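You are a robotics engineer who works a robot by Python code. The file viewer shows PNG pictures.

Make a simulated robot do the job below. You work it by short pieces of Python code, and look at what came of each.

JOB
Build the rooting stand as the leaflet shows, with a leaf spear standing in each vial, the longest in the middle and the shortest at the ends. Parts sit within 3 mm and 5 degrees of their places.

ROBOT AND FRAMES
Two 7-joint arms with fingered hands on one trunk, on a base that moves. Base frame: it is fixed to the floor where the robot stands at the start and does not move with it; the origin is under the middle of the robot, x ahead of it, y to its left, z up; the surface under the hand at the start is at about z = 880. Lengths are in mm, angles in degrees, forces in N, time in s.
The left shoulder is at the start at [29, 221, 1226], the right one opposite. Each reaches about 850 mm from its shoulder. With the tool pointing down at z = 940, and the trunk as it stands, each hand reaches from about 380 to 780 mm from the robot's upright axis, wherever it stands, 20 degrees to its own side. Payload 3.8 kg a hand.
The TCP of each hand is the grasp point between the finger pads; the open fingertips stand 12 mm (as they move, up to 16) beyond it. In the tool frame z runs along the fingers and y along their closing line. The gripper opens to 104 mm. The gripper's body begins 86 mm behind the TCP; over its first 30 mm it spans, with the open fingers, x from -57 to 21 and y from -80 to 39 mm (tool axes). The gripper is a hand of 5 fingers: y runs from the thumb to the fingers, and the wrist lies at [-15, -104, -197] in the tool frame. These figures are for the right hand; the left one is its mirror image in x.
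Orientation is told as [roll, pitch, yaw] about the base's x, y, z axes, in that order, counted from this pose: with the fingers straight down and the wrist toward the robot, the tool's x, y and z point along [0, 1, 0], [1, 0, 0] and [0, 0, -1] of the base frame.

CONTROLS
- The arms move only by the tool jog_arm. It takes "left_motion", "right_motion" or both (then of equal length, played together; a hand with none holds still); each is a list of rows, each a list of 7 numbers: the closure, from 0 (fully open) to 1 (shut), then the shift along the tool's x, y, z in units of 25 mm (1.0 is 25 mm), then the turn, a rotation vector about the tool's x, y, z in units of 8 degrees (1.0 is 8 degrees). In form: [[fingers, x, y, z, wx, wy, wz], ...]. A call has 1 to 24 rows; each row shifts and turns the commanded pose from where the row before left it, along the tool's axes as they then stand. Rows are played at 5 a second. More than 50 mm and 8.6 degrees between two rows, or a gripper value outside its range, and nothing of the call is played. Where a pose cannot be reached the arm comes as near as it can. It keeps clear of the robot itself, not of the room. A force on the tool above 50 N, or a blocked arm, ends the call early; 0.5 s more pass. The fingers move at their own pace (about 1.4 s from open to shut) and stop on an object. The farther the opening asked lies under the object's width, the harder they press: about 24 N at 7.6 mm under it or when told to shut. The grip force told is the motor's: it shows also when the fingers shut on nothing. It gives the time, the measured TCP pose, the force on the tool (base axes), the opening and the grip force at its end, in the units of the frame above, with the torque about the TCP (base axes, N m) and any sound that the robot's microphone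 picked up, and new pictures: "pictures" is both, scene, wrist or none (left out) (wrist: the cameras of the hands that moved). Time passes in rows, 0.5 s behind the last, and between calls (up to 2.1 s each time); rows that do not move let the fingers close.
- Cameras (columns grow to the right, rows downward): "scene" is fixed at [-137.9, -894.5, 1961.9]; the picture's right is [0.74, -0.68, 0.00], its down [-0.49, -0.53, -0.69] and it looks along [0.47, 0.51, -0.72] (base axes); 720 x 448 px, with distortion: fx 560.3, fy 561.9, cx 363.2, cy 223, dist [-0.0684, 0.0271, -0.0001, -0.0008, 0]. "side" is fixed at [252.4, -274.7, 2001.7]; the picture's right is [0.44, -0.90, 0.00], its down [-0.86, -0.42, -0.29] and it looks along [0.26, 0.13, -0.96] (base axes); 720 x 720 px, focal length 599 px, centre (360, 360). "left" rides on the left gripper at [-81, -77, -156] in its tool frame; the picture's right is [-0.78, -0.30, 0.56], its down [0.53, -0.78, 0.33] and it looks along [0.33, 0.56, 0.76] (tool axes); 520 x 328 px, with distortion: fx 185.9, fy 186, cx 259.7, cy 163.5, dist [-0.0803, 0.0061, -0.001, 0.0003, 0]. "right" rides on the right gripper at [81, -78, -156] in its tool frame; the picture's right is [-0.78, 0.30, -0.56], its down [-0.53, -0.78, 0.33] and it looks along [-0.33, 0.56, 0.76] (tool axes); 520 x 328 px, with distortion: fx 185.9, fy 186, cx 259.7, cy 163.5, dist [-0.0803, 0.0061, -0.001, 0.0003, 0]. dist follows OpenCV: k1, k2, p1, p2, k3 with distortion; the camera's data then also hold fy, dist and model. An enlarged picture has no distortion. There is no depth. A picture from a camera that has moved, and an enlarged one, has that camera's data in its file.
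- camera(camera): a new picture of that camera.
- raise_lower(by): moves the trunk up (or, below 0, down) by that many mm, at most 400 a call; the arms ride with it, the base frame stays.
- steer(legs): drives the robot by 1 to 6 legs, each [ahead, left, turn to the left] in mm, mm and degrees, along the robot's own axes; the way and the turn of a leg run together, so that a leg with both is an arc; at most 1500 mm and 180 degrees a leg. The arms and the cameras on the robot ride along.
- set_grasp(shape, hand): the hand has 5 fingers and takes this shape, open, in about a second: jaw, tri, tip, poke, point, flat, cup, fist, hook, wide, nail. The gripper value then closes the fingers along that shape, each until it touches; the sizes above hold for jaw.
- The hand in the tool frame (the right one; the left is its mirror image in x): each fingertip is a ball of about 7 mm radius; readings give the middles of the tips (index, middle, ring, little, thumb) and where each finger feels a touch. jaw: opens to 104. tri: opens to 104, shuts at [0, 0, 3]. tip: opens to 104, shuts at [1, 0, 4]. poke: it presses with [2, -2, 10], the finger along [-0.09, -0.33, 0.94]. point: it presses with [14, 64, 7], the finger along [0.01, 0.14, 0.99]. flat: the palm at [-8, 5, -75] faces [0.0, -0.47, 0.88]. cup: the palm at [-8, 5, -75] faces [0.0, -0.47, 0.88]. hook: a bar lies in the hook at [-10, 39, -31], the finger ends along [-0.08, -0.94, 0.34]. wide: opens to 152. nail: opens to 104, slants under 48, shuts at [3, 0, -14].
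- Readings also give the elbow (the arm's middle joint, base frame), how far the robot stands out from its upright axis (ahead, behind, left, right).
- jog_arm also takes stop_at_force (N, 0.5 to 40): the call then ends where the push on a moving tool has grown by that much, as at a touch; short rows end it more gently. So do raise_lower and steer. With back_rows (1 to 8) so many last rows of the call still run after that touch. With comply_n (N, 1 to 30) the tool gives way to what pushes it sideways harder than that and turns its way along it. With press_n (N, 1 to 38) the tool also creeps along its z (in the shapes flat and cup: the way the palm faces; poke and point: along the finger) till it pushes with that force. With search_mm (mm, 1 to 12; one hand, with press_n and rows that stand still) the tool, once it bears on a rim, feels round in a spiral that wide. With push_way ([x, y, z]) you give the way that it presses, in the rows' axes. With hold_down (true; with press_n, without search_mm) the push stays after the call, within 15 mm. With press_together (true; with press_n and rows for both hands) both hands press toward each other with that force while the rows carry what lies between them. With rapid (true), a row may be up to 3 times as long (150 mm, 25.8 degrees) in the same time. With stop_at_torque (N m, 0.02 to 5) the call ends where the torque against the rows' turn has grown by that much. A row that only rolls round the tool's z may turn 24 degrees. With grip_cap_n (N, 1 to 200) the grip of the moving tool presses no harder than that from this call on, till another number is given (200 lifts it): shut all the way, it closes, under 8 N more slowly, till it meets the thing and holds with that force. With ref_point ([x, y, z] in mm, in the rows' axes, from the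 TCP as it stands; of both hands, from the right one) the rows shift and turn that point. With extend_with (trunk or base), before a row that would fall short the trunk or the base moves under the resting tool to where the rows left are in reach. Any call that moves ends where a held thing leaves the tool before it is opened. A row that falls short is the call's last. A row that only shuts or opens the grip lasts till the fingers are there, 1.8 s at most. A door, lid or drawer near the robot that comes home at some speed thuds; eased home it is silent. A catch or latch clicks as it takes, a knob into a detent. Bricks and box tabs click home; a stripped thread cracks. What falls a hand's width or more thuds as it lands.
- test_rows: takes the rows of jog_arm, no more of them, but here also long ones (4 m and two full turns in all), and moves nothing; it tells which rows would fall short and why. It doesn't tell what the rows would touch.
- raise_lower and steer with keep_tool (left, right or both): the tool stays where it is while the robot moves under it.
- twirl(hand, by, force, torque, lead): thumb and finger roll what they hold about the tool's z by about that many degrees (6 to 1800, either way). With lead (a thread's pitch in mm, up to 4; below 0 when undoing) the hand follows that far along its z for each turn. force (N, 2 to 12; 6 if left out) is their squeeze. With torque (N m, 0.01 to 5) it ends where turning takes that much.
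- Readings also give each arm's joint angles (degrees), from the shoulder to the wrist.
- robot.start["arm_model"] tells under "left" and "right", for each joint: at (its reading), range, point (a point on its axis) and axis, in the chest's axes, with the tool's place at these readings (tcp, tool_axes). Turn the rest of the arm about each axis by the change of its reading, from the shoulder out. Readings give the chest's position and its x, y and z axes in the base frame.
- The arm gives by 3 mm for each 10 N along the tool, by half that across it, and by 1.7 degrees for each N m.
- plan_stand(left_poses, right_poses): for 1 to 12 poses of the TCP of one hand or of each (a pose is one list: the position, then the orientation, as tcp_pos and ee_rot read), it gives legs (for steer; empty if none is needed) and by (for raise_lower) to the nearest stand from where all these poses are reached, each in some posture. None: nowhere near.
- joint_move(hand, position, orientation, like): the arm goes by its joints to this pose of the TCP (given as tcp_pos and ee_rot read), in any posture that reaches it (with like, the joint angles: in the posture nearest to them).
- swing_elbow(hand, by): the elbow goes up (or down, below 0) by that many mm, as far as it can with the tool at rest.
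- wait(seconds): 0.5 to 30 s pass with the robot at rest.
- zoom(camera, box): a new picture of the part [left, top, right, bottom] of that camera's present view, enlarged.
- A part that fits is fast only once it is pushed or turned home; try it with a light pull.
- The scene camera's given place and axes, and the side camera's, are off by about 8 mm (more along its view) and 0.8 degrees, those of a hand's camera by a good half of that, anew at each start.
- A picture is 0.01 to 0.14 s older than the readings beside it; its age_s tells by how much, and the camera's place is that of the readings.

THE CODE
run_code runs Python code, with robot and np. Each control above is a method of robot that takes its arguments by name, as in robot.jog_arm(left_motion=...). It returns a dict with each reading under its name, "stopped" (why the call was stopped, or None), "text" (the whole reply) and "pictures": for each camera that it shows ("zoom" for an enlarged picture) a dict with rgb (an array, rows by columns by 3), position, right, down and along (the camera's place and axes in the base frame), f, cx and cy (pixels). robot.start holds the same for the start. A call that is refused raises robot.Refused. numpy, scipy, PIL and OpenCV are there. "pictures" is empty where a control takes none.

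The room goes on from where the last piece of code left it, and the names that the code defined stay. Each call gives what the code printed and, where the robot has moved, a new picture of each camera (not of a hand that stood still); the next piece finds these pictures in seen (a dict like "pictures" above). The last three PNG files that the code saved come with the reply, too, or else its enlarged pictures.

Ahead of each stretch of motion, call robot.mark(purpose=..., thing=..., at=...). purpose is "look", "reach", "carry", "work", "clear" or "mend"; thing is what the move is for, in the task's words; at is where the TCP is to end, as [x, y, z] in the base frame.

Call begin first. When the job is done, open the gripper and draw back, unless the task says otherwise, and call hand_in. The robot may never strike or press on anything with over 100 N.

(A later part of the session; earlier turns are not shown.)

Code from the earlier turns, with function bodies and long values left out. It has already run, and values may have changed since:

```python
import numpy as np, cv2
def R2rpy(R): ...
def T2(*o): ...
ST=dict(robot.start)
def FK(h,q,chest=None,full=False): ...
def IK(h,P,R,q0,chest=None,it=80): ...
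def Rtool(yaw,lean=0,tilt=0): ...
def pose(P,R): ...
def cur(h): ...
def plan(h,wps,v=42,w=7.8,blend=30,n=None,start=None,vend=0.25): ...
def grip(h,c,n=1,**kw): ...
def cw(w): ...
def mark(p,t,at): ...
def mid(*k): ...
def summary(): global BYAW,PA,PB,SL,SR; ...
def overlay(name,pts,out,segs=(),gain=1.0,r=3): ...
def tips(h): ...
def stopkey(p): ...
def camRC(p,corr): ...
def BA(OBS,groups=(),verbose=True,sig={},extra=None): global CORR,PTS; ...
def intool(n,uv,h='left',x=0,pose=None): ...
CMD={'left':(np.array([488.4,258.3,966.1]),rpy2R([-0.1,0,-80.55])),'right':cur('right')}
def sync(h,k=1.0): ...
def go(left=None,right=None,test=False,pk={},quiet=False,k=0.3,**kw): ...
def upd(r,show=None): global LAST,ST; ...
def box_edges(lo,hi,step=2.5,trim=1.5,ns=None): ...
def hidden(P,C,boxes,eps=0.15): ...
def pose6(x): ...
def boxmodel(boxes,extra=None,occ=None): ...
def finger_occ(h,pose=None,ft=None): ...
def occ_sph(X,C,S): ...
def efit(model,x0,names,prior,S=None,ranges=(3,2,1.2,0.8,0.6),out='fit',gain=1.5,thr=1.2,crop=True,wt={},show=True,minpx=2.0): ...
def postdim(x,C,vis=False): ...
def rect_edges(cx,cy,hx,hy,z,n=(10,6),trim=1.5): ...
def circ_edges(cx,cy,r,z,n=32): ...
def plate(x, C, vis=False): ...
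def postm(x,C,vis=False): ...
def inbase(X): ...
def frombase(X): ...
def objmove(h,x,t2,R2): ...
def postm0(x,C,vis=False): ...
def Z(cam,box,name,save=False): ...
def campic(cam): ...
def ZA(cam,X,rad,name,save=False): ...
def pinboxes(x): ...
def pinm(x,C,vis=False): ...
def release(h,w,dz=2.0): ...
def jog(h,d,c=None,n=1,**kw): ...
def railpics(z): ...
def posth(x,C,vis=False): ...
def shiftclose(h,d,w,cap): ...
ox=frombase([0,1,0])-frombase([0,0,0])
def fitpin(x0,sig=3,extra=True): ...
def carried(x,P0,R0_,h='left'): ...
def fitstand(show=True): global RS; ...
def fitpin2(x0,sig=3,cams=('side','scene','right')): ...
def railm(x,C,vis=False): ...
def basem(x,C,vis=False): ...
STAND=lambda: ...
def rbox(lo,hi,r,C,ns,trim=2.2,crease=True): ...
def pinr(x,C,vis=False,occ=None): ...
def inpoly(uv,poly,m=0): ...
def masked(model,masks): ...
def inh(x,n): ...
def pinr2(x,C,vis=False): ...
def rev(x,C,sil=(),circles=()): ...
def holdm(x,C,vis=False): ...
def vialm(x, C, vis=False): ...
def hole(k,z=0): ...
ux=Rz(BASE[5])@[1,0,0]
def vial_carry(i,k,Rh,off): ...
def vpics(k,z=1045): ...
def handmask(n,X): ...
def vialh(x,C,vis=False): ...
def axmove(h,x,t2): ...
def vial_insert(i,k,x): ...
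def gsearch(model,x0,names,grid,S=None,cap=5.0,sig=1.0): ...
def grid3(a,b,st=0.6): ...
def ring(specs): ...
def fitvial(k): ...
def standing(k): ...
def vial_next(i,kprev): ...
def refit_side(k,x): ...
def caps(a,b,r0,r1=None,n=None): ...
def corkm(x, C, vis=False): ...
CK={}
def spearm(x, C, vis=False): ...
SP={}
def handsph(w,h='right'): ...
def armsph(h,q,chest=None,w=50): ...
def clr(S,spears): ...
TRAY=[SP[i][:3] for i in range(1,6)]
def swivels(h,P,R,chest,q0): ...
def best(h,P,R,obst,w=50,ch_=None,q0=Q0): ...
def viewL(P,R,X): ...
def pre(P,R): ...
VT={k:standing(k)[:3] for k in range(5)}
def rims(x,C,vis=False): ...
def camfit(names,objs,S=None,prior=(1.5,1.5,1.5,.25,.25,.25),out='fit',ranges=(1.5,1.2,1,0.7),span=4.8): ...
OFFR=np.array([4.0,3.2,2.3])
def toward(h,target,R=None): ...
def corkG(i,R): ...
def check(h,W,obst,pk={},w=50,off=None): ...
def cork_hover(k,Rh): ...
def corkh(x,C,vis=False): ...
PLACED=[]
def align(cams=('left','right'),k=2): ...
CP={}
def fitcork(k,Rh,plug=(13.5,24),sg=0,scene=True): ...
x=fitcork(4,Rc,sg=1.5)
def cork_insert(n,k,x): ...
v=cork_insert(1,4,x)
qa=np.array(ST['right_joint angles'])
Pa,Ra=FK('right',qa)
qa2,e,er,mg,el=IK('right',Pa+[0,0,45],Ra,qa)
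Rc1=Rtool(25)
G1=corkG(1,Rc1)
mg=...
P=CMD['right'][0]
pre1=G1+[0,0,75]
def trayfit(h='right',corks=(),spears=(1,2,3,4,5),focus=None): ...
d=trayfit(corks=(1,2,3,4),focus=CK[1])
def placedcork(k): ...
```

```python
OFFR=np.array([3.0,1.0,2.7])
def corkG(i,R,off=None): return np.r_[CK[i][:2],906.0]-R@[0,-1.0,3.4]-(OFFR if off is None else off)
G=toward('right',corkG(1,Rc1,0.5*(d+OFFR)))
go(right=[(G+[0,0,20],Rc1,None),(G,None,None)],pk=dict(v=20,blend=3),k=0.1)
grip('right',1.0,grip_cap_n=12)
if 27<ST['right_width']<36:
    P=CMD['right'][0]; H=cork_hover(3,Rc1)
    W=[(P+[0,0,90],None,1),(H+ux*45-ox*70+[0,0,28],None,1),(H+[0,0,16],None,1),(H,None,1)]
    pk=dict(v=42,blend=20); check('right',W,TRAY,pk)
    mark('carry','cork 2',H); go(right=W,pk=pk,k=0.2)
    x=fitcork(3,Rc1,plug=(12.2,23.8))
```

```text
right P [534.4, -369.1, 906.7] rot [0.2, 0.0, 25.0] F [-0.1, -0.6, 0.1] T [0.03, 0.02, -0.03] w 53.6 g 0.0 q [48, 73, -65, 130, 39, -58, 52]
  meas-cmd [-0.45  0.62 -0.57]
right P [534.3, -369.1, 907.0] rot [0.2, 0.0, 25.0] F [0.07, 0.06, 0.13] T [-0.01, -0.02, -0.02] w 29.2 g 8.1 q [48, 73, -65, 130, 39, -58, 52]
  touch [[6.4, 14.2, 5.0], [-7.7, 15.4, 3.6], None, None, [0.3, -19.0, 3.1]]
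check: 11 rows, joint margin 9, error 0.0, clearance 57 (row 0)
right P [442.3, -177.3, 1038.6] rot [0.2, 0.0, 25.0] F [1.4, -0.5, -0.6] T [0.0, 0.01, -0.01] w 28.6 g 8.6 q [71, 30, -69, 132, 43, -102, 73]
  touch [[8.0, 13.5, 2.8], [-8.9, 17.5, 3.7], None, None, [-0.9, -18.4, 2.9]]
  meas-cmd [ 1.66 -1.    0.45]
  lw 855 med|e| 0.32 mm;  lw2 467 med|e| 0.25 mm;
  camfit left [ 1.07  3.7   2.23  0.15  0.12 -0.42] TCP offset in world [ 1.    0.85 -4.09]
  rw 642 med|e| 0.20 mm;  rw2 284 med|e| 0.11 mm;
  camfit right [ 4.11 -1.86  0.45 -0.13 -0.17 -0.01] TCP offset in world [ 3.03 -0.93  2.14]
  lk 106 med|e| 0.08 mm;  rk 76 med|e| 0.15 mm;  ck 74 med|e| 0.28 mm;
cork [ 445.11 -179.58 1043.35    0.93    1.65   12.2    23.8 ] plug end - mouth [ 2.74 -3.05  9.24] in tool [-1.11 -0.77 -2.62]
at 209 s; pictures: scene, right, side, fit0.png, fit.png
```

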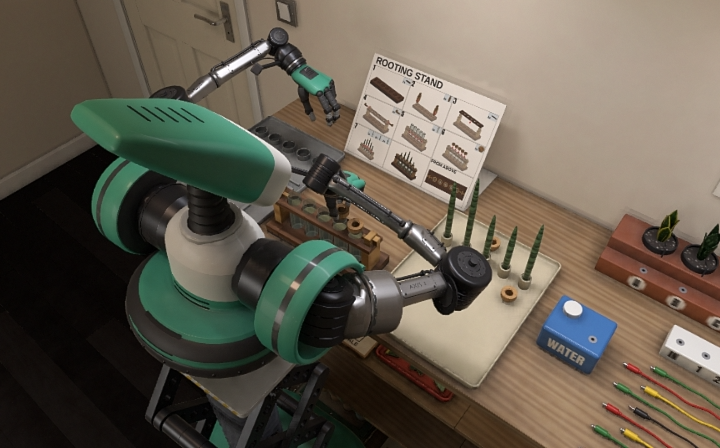

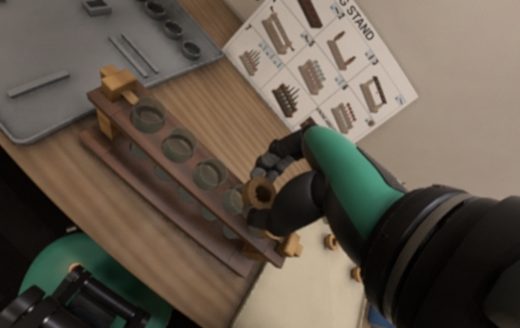

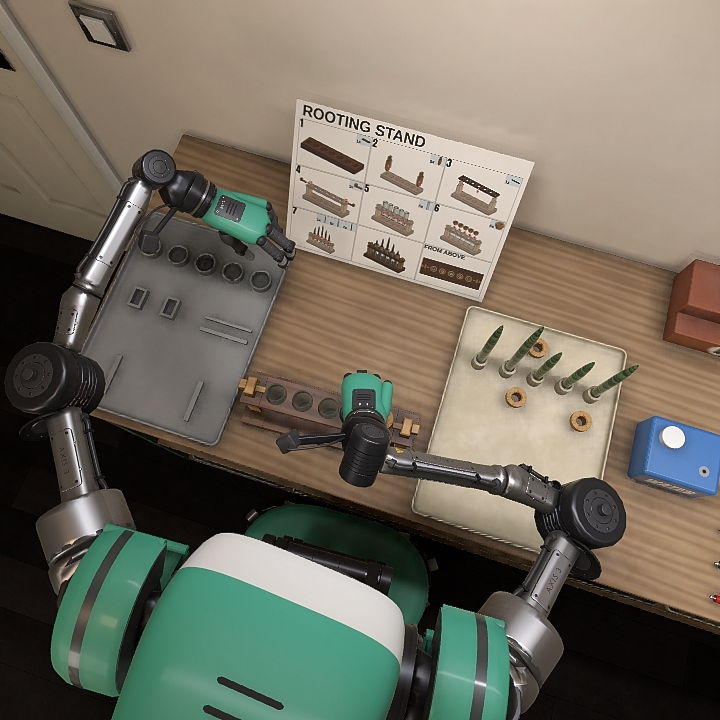

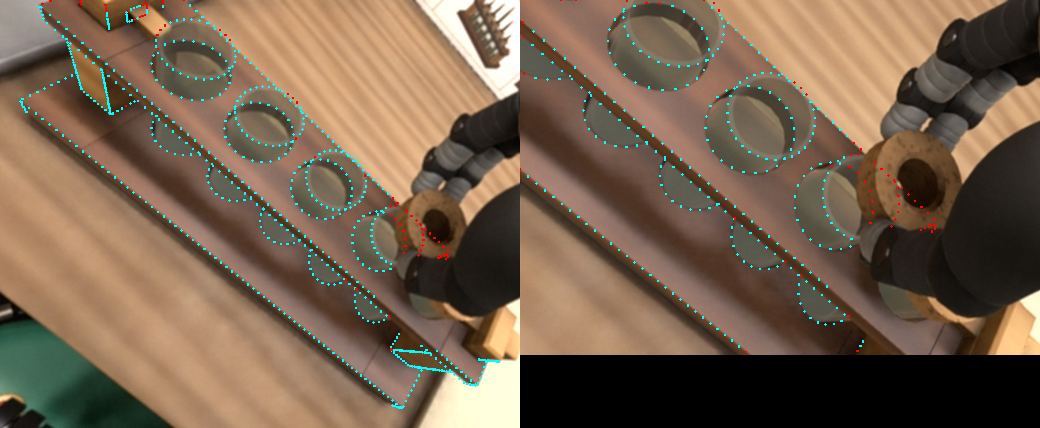

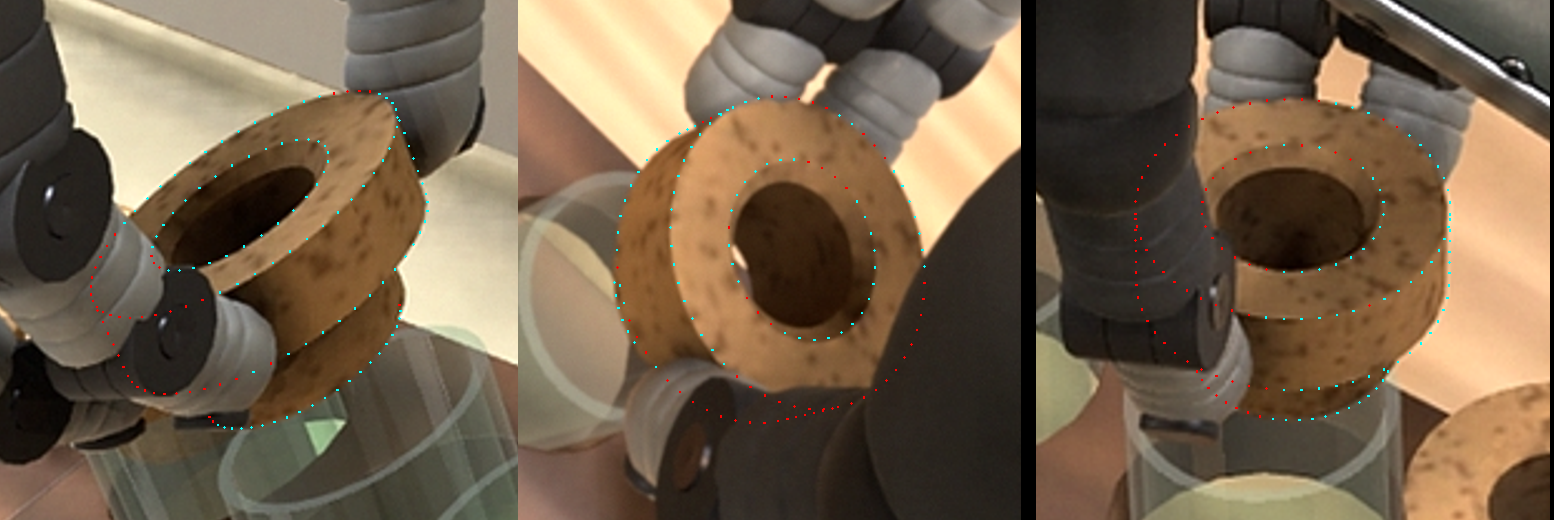

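```python
v=cork_insert(2,3,x)
def bestpose(i,yaws,leans,tilts,w=54):
    res=[]
    for yaw in yaws:
        for lean in leans:
            for tilt in tilts:
                R=Rtool(yaw,lean,tilt); S=handsph(w); S[:,:3]=S[:,:3]@R.T+corkG(i,R)+OFFR
                res.append((clr(S,TRAY).min(),yaw,lean,tilt))
    res=np.array(res); return res[np.argsort(-res[:,0])]
for i in(4,2):
    for lean in(-15,-20,-25): print(i,bestpose(i,range(60,125,5),[lean],[0])[:4].round(0).tolist())
```

```text
right P [436.1, -172.7, 1014.8] rot [-1.4, -1.2, 25.0] F [-0.1, 1.0, 2.4] T [0.04, -0.02, -0.01] w 30.1 g 11.9 q [70, 30, -73, 133, 38, -101, 75]
  touch [[6.7, 14.2, 2.7], [-9.4, 17.0, 4.0], None, None, [-1.5, -18.4, 3.0]]
  meas-cmd [-1.59  0.44  0.53]
expected seated z 1017.1300004759306
  lw 784 med|e| 0.31 mm;  lw2 427 med|e| 0.26 mm;
  camfit left [ 0.98  3.35  1.99  0.15  0.09 -0.33] TCP offset in world [ 0.96  0.75 -3.61]
  lk 92 med|e| 0.08 mm;  ck 81 med|e| 0.09 mm;
cork now [ 439.52 -175.8  1021.82   -0.12   -0.67] top over the rim 11.71756289861878
4 [[19.0, 115.0, -15.0, 0.0], [17.0, 120.0, -15.0, 0.0], [16.0, 110.0, -15.0, 0.0], [13.0, 105.0, -15.0, 0.0]]
4 [[27.0, 120.0, -20.0, 0.0], [25.0, 115.0, -20.0, 0.0], [22.0, 110.0, -20.0, 0.0], [18.0, 105.0, -20.0, 0.0]]
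4 [[33.0, 120.0, -25.0, 0.0], [31.0, 115.0, -25.0, 0.0], [27.0, 110.0, -25.0, 0.0], [23.0, 105.0, -25.0, 0.0]]
2 [[10.0, 115.0, -15.0, 0.0], [8.0, 110.0, -15.0, 0.0], [6.0, 120.0, -15.0, 0.0], [5.0, 105.0, -15.0, 0.0]]
2 [[16.0, 120.0, -20.0, 0.0], [15.0, 115.0, -20.0, 0.0], [13.0, 110.0, -20.0, 0.0], [11.0, 105.0, -20.0, 0.0]]
2 [[22.0, 120.0, -25.0, 0.0], [20.0, 115.0, -25.0, 0.0], [18.0, 110.0, -25.0, 0.0], [16.0, 105.0, -25.0, 0.0]]
at 212 s; pictures: scene, right, side, fit.png
```

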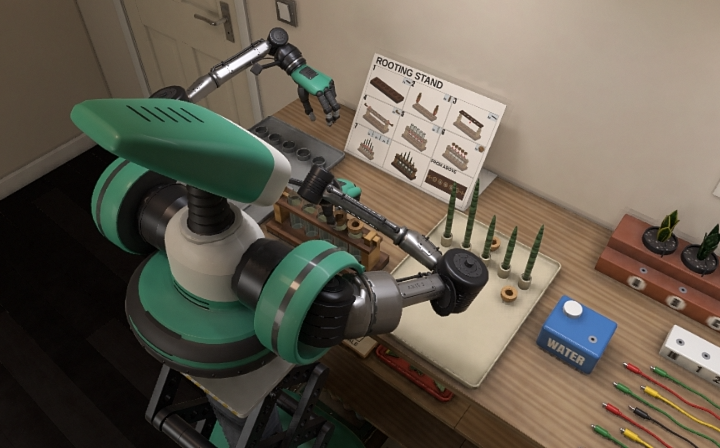

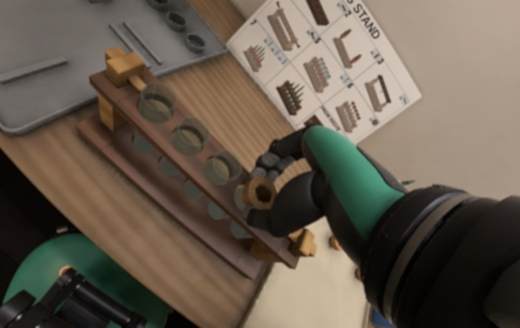

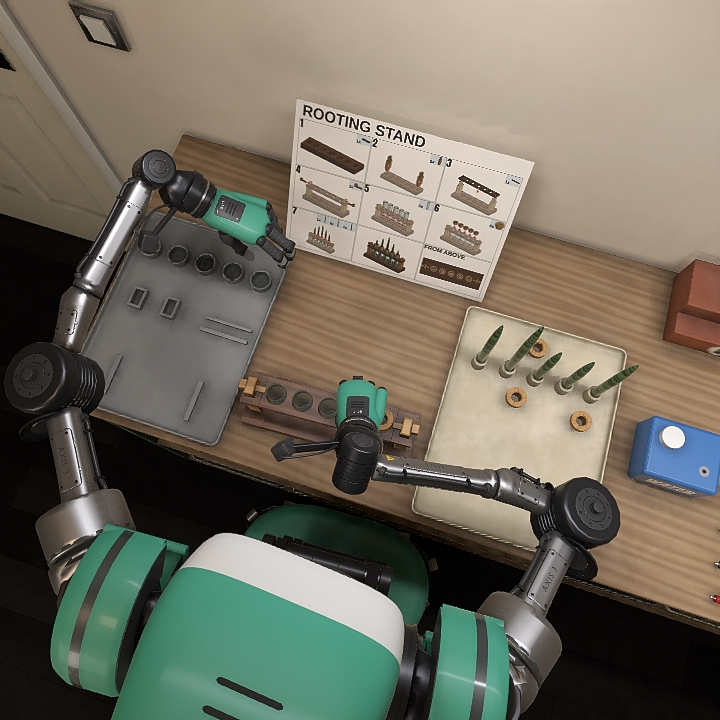

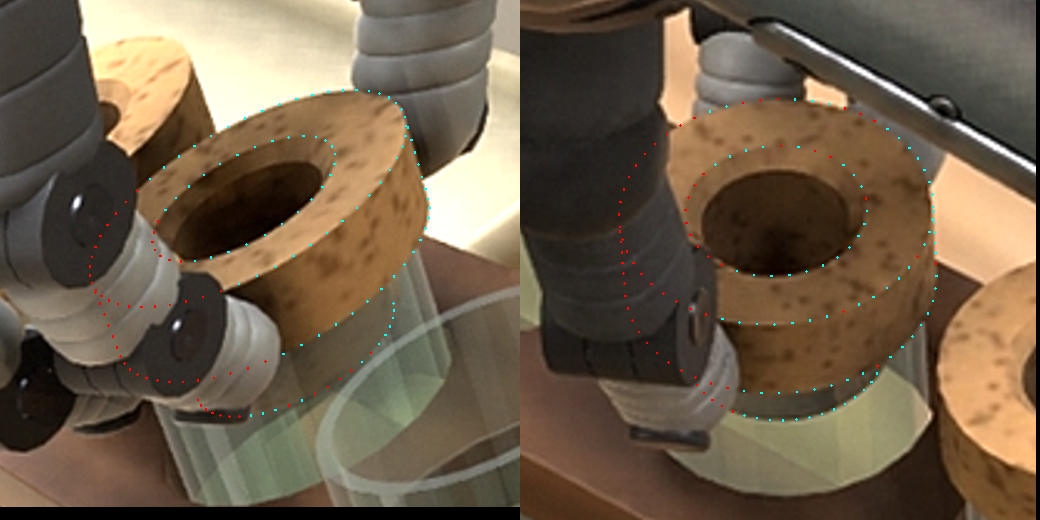

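```python
def check(h,W,obst,pk={},w=50,q3=None):
    ps=plan(h,W,start=CMD[h],**pk); q=np.array(ST[h+'_joint angles']); mm=99; cl=999; ee=0; wi=0; q2=[]; low=[]
    for i,(P,R,c_) in enumerate(ps):
        q,e,er,mg,el=IK(h,P,R,q,it=30); mm=min(mm,mg); ee=max(ee,e+er); q2.append(int(q[1]))
        if len(obst):
            S=armsph(h,q,None,w); S[:,:3]+=OFFR; c2=clr(S,obst).min(); low.append(int(c2))
            if c2<cl: cl=c2; wi=i
    print('check: %d rows, joint margin %.0f, error %.1f, max q2 %d, clearance'%(len(ps),mm,ee,max(q2)),low); return ps
PLACED.append(3); CP[3]=np.r_[v[:3],0,0,CK[1][5:]]
P=CMD['right'][0]; R4=Rtool(112,-18); G4=corkG(4,R4)
W=[(P+[0,0,48],None,None),([505,-260,1065],Rtool(55,-5),None),([570,-440,1010],Rtool(100,-15),None),(G4-ux*14+[0,0,48],R4,None),(G4+[0,0,26],None,None)]
pk=dict(v=42,blend=16); check('right',W,TRAY,pk,54); go(right=W,pk=pk,test=True)
```

```text
check: 17 rows, joint margin 10, error 0.0, max q2 81, clearance [199, 198, 174, 152, 130, 109, 89, 72, 60, 56, 54, 50, 50, 41, 36, 26, 20]
right 17 rows: every row is in reach
at 212 s; pictures: scene, side
```

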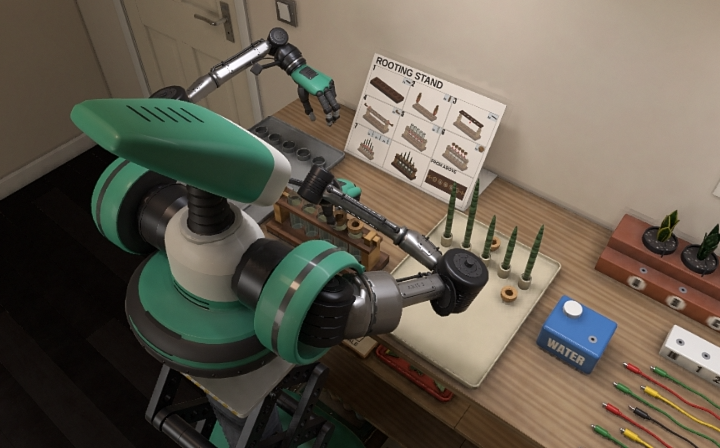

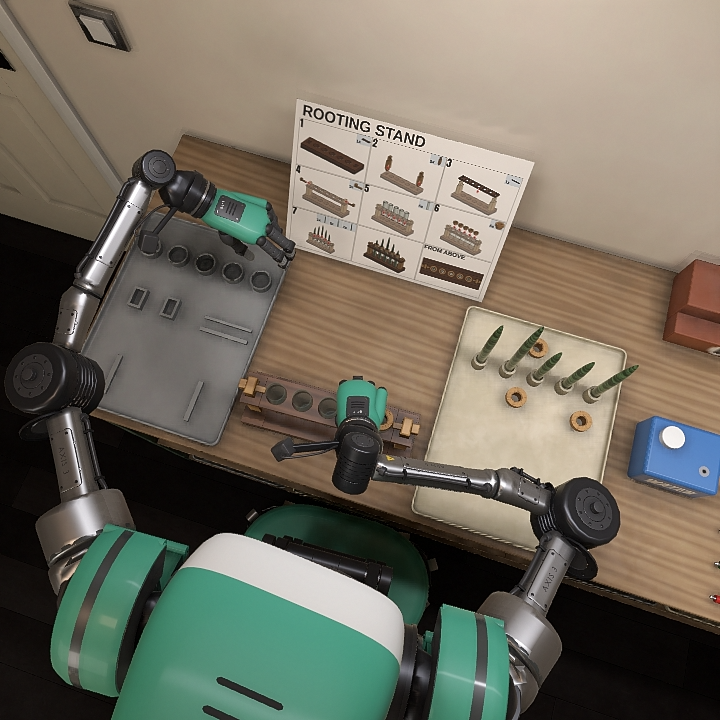

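```python
cap=T2(('start_side',(673,437)),('start_scene',(573,307))); print('cap',cap)
cn=T2(('start_side',(638,420)),('start_scene',(541,326))); print('corner',cn)
S=handsph(54); S[:,:3]=S[:,:3]@R4.T+G4+OFFR
near=S[(S[:,1]-S[:,3]<cn[1]+15)]; lowest=(near[:,2]-near[:,3]).min(); print('lowest hand point over the can',lowest)
if lowest>cap[2]+10:
    mark('clear','cork 2',P+[0,0,45]); grip('right',cw(54))
    mark('reach','cork 3',G4); go(right=W,pk=pk,k=0.2)
    placedcork(3)
    d=trayfit(corks=(2,3,4),focus=CK[4])
```

```text
cap [ 659.57 -682.91  970.02    0.55]
corner [ 684.31 -644.29  848.12   11.01]
lowest hand point over the can 1010.0167593523493
right P [436.3, -173.8, 1014.6] rot [-1.4, -1.1, 25.0] F [0.01, 0.09, 0.58] T [0.01, 0.03, 0.04] w 53.2 g 0.0 q [70, 30, -74, 133, 38, -101, 75]
right P [630.5, -545.2, 931.1] rot [-18.1, 0.0, 112.2] F [0.1, 1.0, -0.6] T [-0.03, -0.01, 0.03] w 53.5 g 0.1 q [48, 72, -50, 78, 118, -76, -111]
  meas-cmd [ 0.33  0.84 -1.43]
  ss 126 med|e| 0.06 mm;  cs 124 med|e| 0.08 mm;  lk 83 med|e| 0.29 mm;
cork in 3 [  0.38  -0.7  113.47] [1022.03    0.25   -0.1 ]
  ra 89 med|e| 0.11 mm;  rb 141 med|e| 0.27 mm;  rc 286 med|e| 0.24 mm;
  camfit right [ 4.42 -2.37  2.3  -0.26  0.11 -0.01] TCP offset in world [1.37 4.63 2.58]
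at 217 s; pictures: scene, right, side, fit0.png, fit.png
```

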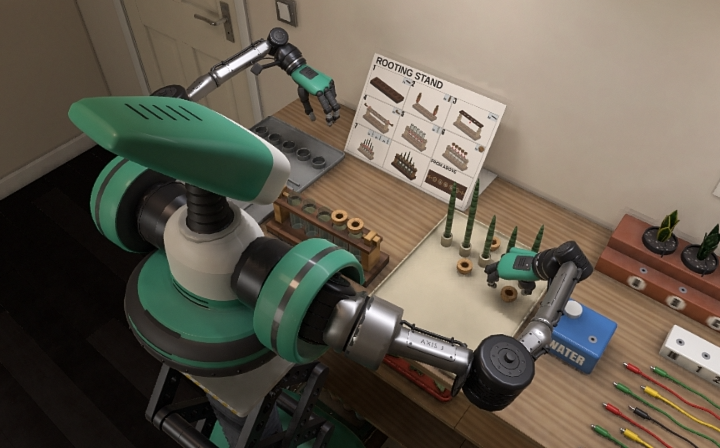

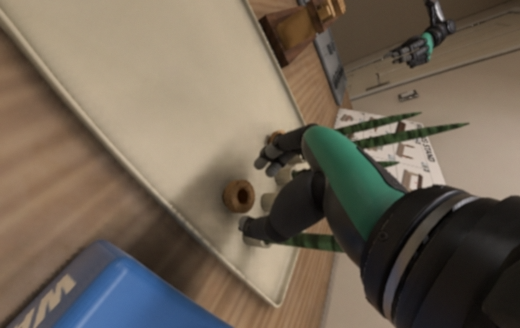

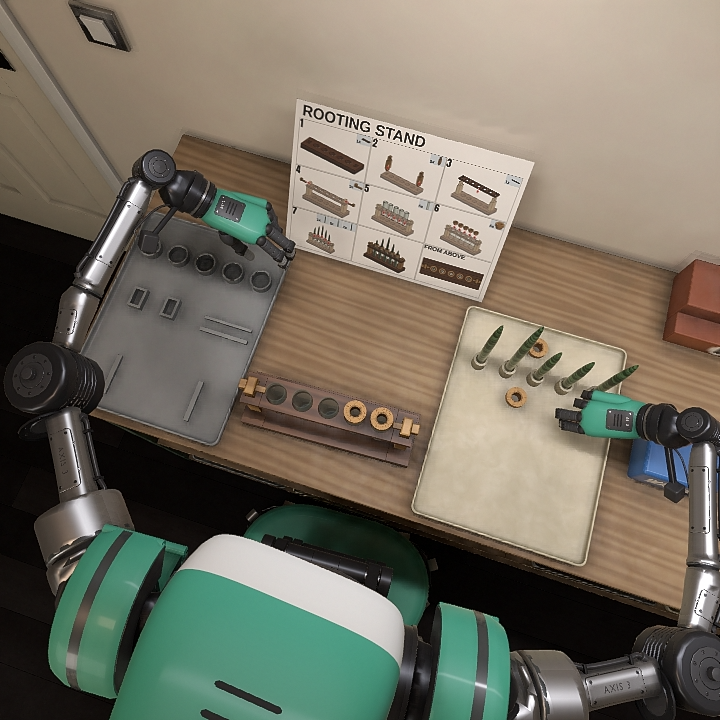

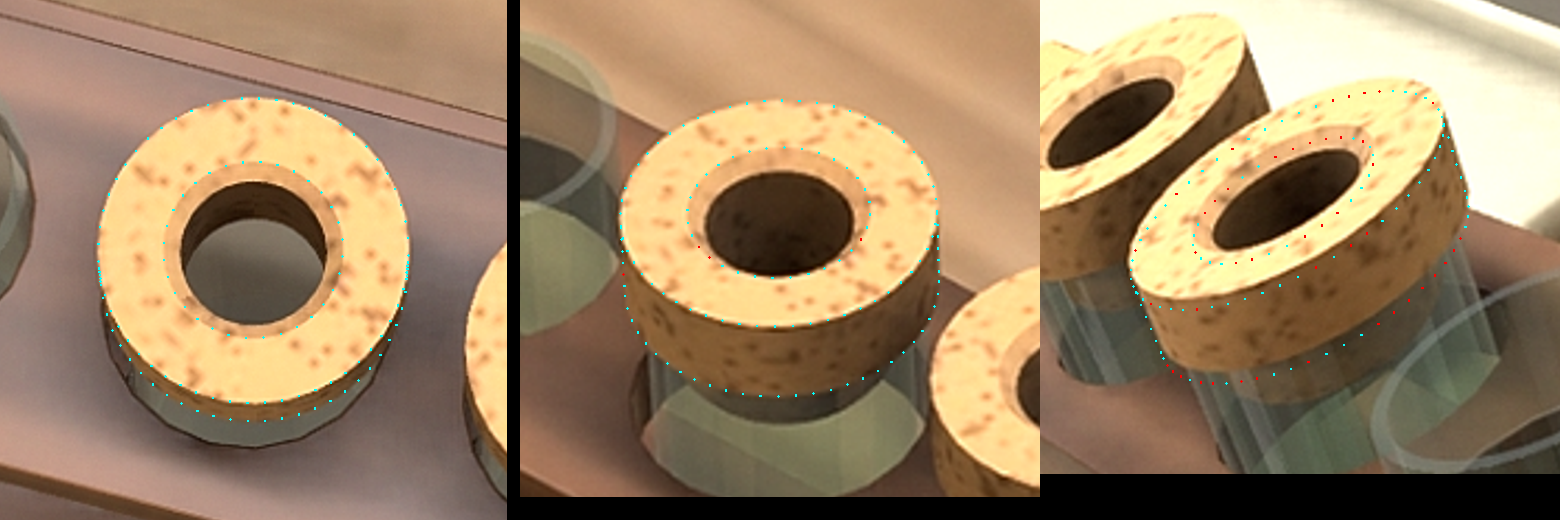

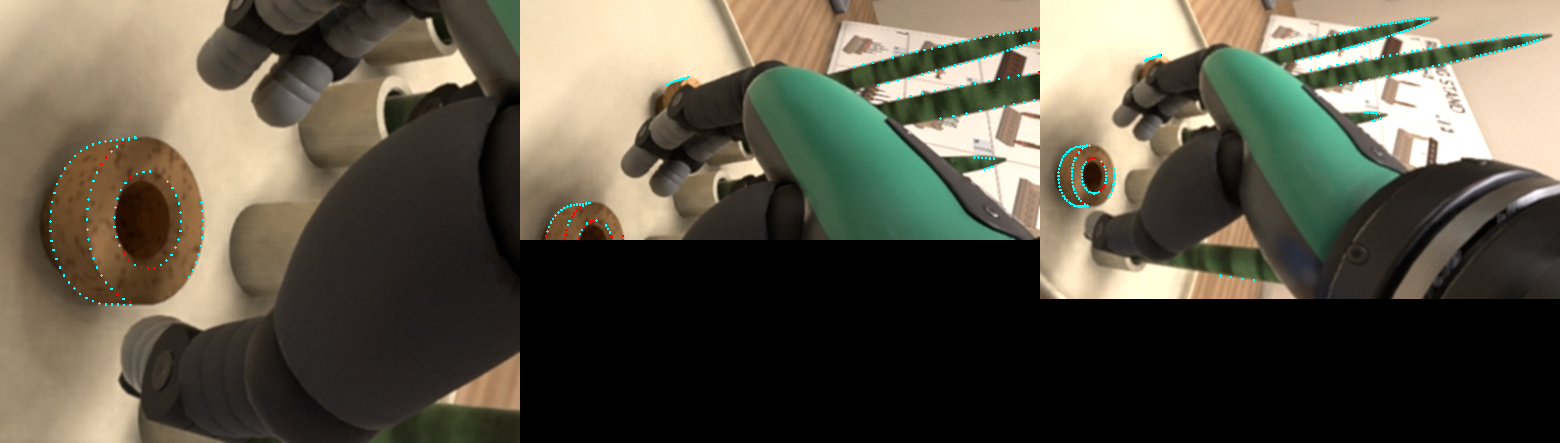

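```python
G=toward('right',corkG(4,R4,0.7*d+0.3*OFFR))
go(right=[(G+[0,0,14],R4,None),(G,None,None)],pk=dict(v=10,blend=3),k=0.1)
grip('right',1.0,grip_cap_n=12); print(ST['right_fingertips'])
ZA('right',CK[4],45,'ra',True)
P=CMD['right'][0]; Rh=Rtool(28,-18); H=cork_hover(2,Rh)+[-1,1,0]
W=[(P-ux*12+[0,0,45],None,1),([570,-440,1020],Rtool(95,-18),1),([500,-250,1075],Rtool(50,-18),1),(H+[0,0,22],Rh,1),(H,None,1)]
pk=dict(v=42,blend=16); check('right',W,TRAY,pk,40); go(right=W,pk=pk,test=True)
```

```text
right P [630.7, -549.3, 907.2] rot [-18.1, 0.1, 112.2] F [0.7, 0.3, -0.1] T [0.02, -0.01, -0.03] w 53.5 g 0.0 q [47, 70, -50, 76, 118, -75, -114]
  meas-cmd [-0.35 -0.05 -0.56]
right P [630.8, -549.2, 907.5] rot [-18.1, 0.1, 112.2] F [-0.09, 0.0, 0.0] T [-0.02, 0.02, -0.02] w 30.8 g 12.1 q [47, 70, -50, 76, 118, -75, -114]
  touch [[7.4, 15.4, 5.1], [-6.9, 16.9, 1.9], None, None, [0.6, -19.3, 2.0]]
[[9.7, 21.1, 3.0], [-8.8, 20.2, 4.2], [-24.9, -6.9, -60.1], [-35.9, -6.8, -66.5], [-0.1, -24.7, 2.5]]
check: 17 rows, joint margin 8, error 0.0, max q2 75, clearance [24, 33, 40, 49, 50, 54, 62, 66, 79, 99, 123, 152, 184, 217, 243, 250, 244]
right 17 rows: every row is in reach
at 220 s; pictures: scene, right, side, ra.png
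```

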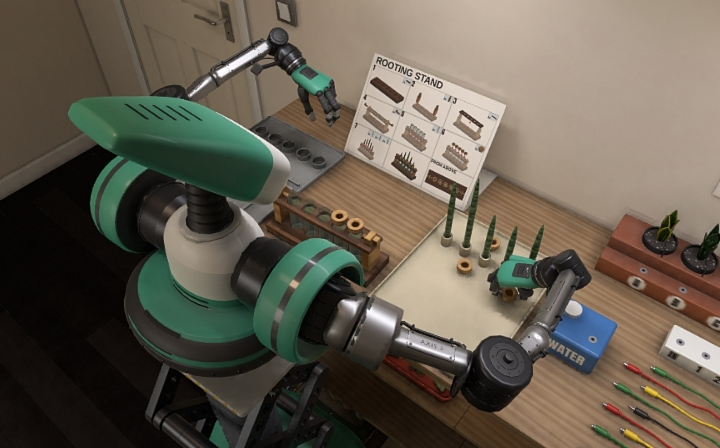

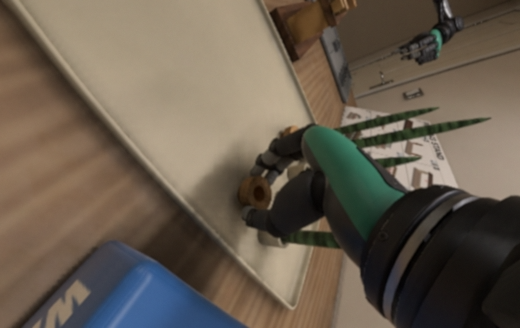

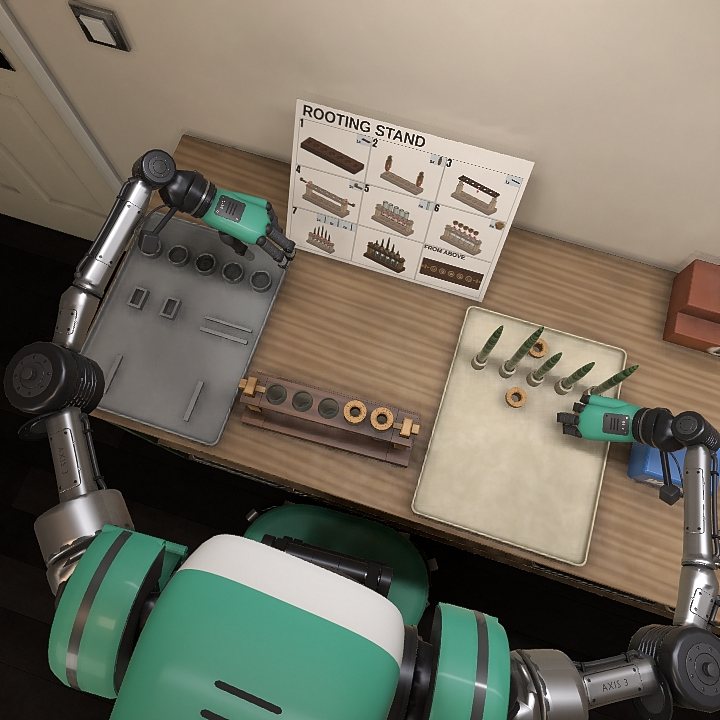

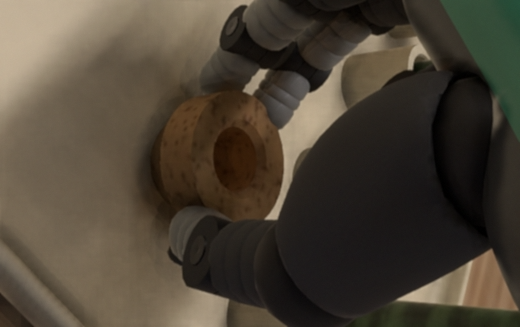

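```python
Rh=Rtool(38,-18); H=cork_hover(2,Rh)+[-1,1,0]
W=[(P-ux*12+[0,0,45],None,1),([570,-440,1020],Rtool(95,-18),1),([500,-250,1075],Rtool(58,-18),1),(H+[0,0,22],Rh,1),(H,None,1)]
check('right',W,TRAY,pk,40)
mark('carry','cork 3',H); go(right=W,pk=pk,k=0.2)
x=fitcork(2,Rh,plug=(12.2,23.8))
```

```text
check: 16 rows, joint margin 9, error 0.0, max q2 75, clearance [24, 33, 40, 50, 50, 56, 63, 74, 96, 124, 155, 188, 223, 236, 234, 229]
right P [428.4, -126.4, 1039.5] rot [-17.8, 0.0, 38.2] F [-0.6, 0.4, 0.2] T [0.01, 0.01, 0.05] w 30.3 g 11.7 q [86, 15, -83, 122, 45, -104, 66]
  touch [[7.1, 15.8, 4.4], [-5.9, 16.3, 3.3], None, None, [1.8, -18.8, 3.2]]
  meas-cmd [-0.39  2.14  1.52]
  lw 825 med|e| 0.32 mm;  lw2 452 med|e| 0.25 mm;
  camfit left [ 1.02  3.69  2.38  0.14  0.14 -0.4 ] TCP offset in world [ 1.09  0.76 -4.17]
  rw 753 med|e| 0.21 mm;  rw2 301 med|e| 0.12 mm;
  camfit right [ 3.19 -0.55  0.15 -0.15 -0.07  0.  ] TCP offset in world [ 1.79 -0.75  2.23]
  lk 56 med|e| 0.27 mm;  rk 100 med|e| 0.13 mm;  ck 80 med|e| 0.17 mm;
cork [ 430.03 -128.31 1042.84   -3.34   -2.69   12.2    23.8 ] plug end - mouth [-0.49  0.78  8.73] in tool [-1.12 -0.84 -0.81]
at 224 s; pictures: scene, right, side, fit0.png, fit.png
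```

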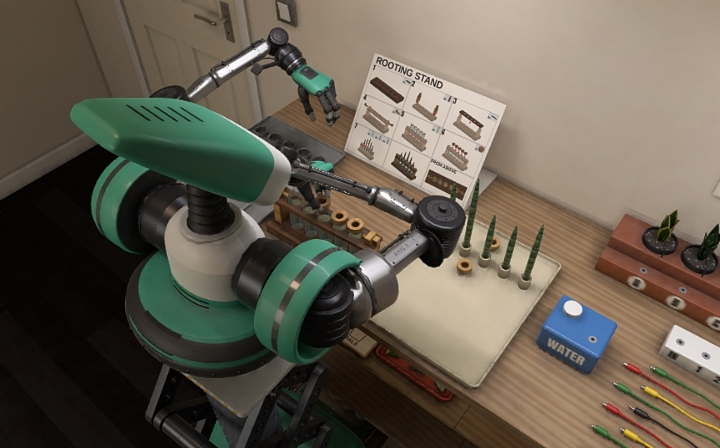

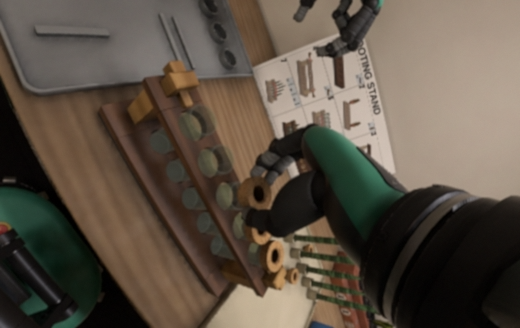

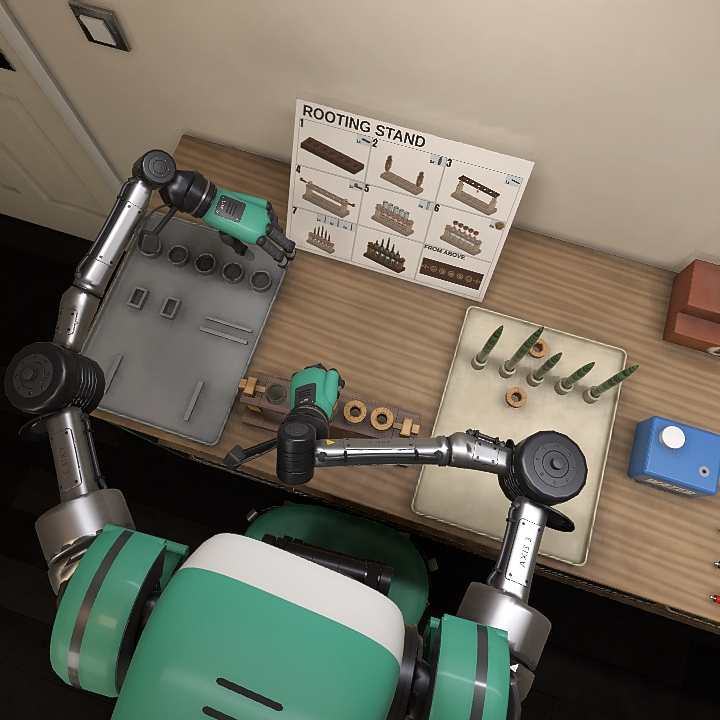

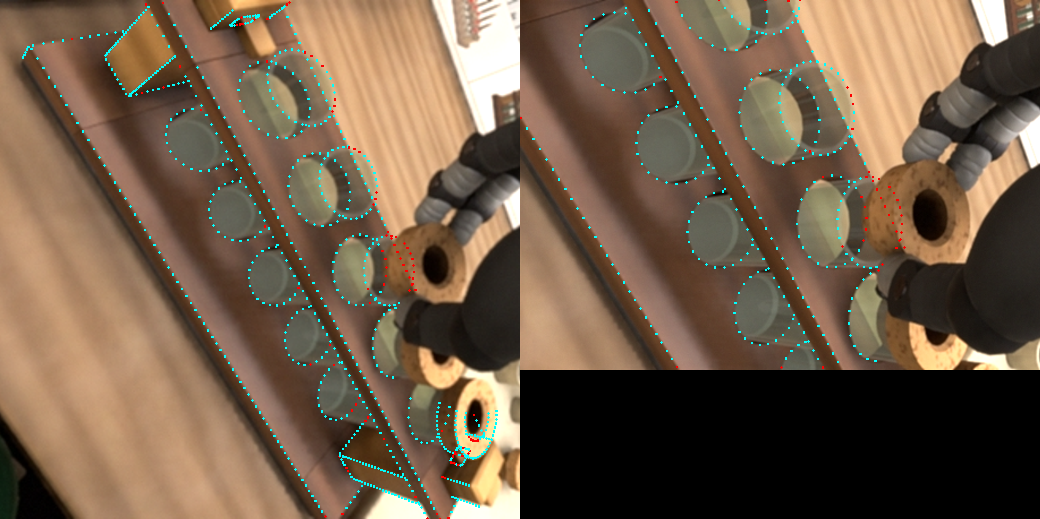

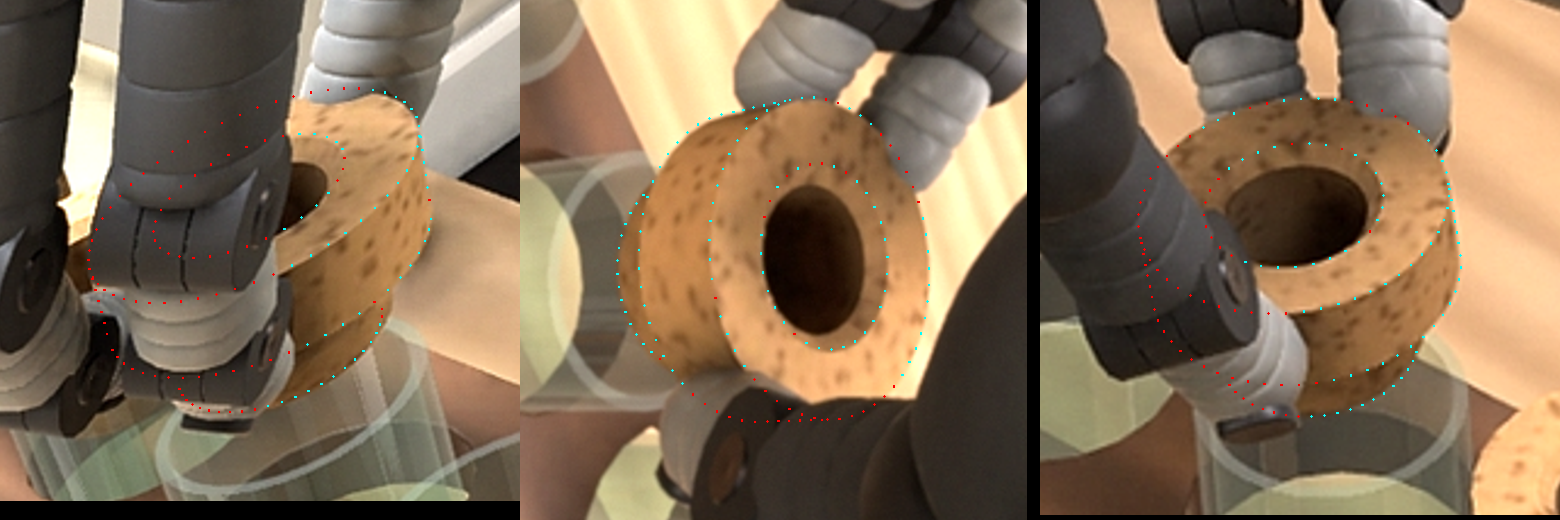

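```python
import inspect
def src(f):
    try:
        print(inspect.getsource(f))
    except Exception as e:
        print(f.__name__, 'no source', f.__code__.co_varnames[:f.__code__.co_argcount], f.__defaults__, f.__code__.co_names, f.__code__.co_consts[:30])
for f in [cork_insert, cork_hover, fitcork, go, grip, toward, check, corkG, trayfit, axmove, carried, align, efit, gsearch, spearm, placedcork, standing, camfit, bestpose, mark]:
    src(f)
print(x, cur('right'))
```

```text
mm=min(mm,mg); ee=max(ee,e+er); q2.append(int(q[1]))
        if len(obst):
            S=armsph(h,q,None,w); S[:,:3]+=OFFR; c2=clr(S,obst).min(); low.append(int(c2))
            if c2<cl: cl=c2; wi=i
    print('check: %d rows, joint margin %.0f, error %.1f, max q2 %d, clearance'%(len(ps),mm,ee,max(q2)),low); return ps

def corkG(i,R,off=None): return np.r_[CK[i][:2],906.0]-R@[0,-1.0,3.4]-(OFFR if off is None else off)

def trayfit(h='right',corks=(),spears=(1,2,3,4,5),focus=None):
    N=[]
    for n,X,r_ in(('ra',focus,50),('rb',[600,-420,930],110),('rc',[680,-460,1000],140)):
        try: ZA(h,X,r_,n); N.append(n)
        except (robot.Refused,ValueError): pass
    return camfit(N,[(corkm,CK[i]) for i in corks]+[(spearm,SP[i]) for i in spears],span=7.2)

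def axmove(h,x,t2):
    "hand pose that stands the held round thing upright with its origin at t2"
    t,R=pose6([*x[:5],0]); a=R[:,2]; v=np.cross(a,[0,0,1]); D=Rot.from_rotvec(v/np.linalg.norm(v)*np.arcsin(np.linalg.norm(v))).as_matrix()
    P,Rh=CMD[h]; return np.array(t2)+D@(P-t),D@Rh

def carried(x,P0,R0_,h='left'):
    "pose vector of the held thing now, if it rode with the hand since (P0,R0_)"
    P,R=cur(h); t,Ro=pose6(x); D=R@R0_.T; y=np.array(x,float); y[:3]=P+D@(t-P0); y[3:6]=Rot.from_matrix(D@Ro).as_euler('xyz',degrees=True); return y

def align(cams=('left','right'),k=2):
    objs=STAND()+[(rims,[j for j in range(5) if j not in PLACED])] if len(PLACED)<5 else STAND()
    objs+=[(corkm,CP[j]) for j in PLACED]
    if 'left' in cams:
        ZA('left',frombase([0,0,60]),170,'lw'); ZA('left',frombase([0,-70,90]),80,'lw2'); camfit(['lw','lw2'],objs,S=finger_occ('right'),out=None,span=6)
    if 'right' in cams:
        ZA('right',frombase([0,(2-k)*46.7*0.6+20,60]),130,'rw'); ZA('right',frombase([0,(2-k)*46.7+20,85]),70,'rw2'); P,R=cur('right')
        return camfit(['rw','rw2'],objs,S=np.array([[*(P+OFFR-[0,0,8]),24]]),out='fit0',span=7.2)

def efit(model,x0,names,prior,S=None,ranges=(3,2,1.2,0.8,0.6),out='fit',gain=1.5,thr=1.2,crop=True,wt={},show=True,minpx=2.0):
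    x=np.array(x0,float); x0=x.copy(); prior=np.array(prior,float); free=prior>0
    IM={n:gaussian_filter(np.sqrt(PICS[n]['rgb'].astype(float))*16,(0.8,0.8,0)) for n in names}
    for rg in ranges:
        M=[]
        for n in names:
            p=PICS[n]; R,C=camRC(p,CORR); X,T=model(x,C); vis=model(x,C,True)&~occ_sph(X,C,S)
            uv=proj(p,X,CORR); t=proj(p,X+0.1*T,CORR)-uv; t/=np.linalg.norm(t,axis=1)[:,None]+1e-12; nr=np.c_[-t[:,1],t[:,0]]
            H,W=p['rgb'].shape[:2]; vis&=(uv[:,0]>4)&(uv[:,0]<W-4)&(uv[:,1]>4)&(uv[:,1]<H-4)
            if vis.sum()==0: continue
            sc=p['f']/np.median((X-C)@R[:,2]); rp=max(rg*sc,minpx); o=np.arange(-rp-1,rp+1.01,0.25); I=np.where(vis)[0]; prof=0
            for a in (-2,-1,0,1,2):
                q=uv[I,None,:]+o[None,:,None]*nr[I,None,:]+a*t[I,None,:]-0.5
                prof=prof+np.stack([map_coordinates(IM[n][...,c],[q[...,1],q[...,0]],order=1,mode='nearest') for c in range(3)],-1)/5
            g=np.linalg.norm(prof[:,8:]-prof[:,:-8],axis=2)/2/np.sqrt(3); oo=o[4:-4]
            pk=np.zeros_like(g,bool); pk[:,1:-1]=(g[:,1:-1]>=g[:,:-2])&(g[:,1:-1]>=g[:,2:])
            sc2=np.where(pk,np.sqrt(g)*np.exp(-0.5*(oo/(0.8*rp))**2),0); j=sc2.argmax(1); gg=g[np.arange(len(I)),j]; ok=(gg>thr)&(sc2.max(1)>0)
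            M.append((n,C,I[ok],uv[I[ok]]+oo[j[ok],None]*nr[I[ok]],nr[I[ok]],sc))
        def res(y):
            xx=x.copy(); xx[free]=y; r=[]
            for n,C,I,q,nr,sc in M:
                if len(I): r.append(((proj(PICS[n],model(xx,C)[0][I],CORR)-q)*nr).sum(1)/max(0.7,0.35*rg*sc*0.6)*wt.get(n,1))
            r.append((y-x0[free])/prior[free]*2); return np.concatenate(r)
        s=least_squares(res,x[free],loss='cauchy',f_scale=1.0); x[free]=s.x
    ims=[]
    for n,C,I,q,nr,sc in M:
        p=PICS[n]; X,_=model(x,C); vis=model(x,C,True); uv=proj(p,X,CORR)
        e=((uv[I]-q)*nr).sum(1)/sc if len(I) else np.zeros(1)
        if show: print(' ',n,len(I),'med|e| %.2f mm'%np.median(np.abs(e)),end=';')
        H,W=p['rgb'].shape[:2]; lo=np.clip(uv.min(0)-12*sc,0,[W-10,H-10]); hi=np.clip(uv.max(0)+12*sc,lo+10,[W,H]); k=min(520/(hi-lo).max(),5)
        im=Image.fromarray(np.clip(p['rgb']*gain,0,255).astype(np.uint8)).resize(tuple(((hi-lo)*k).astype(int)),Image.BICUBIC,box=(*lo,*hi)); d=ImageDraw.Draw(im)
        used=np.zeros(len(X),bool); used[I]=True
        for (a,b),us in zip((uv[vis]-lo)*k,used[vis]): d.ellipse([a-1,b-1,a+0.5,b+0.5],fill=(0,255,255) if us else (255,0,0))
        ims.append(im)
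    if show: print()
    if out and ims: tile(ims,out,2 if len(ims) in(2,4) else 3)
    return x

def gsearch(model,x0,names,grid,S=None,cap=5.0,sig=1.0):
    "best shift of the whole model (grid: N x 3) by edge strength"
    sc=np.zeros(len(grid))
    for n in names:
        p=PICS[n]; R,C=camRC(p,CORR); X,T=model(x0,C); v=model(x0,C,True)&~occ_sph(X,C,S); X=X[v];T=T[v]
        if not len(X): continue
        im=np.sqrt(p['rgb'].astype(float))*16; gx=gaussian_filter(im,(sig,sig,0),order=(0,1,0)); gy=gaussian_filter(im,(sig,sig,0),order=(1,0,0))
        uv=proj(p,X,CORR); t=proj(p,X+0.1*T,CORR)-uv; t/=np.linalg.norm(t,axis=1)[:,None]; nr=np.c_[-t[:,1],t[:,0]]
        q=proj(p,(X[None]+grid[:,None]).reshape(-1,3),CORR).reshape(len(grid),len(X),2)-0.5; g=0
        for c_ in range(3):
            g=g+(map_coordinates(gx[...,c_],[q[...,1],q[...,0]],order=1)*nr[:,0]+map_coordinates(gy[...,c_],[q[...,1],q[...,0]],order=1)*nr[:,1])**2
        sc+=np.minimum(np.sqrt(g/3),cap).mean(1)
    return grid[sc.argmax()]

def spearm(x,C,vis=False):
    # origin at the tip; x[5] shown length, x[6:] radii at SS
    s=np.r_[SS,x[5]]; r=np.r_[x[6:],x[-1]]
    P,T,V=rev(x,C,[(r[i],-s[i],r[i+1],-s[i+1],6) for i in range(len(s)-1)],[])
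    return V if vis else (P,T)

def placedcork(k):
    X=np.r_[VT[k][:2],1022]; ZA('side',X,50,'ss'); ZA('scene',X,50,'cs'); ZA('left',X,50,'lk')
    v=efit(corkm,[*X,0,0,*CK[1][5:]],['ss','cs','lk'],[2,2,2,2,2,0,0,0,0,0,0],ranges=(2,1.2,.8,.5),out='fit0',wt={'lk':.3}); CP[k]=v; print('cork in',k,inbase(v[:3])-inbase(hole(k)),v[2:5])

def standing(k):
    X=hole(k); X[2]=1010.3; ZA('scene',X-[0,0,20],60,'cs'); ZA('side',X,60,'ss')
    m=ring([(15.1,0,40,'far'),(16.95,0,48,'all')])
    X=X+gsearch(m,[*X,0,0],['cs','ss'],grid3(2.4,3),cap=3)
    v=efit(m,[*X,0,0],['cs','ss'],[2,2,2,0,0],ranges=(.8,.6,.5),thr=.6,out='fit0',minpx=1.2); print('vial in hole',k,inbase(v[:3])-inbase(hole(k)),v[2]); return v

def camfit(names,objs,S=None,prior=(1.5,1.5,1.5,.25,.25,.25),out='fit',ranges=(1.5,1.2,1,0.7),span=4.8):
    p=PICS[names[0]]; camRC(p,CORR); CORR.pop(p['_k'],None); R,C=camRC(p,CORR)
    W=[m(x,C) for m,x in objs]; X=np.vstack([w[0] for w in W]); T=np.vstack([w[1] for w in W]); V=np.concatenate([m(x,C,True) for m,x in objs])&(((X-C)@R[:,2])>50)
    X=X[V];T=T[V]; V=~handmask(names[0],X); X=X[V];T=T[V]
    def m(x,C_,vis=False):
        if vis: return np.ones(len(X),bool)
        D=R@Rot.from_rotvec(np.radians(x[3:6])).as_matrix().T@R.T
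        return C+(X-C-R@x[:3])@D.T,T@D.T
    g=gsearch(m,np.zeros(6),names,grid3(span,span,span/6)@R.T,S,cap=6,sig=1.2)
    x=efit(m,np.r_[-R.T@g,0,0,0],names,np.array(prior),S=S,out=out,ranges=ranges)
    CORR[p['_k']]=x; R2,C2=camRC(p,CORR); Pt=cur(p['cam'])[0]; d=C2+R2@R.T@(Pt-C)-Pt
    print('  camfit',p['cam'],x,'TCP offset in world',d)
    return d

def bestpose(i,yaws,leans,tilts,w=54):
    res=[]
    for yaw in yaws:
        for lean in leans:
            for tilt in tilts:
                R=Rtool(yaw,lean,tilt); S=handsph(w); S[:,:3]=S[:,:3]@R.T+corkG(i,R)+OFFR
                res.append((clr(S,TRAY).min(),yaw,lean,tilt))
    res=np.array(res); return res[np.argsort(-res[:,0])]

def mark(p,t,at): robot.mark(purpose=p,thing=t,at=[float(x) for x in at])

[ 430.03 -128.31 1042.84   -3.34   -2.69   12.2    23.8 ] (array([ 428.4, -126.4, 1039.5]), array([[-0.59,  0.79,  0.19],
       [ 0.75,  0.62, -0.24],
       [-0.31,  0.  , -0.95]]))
at 224 s; pictures: none, as the robot has not moved
```

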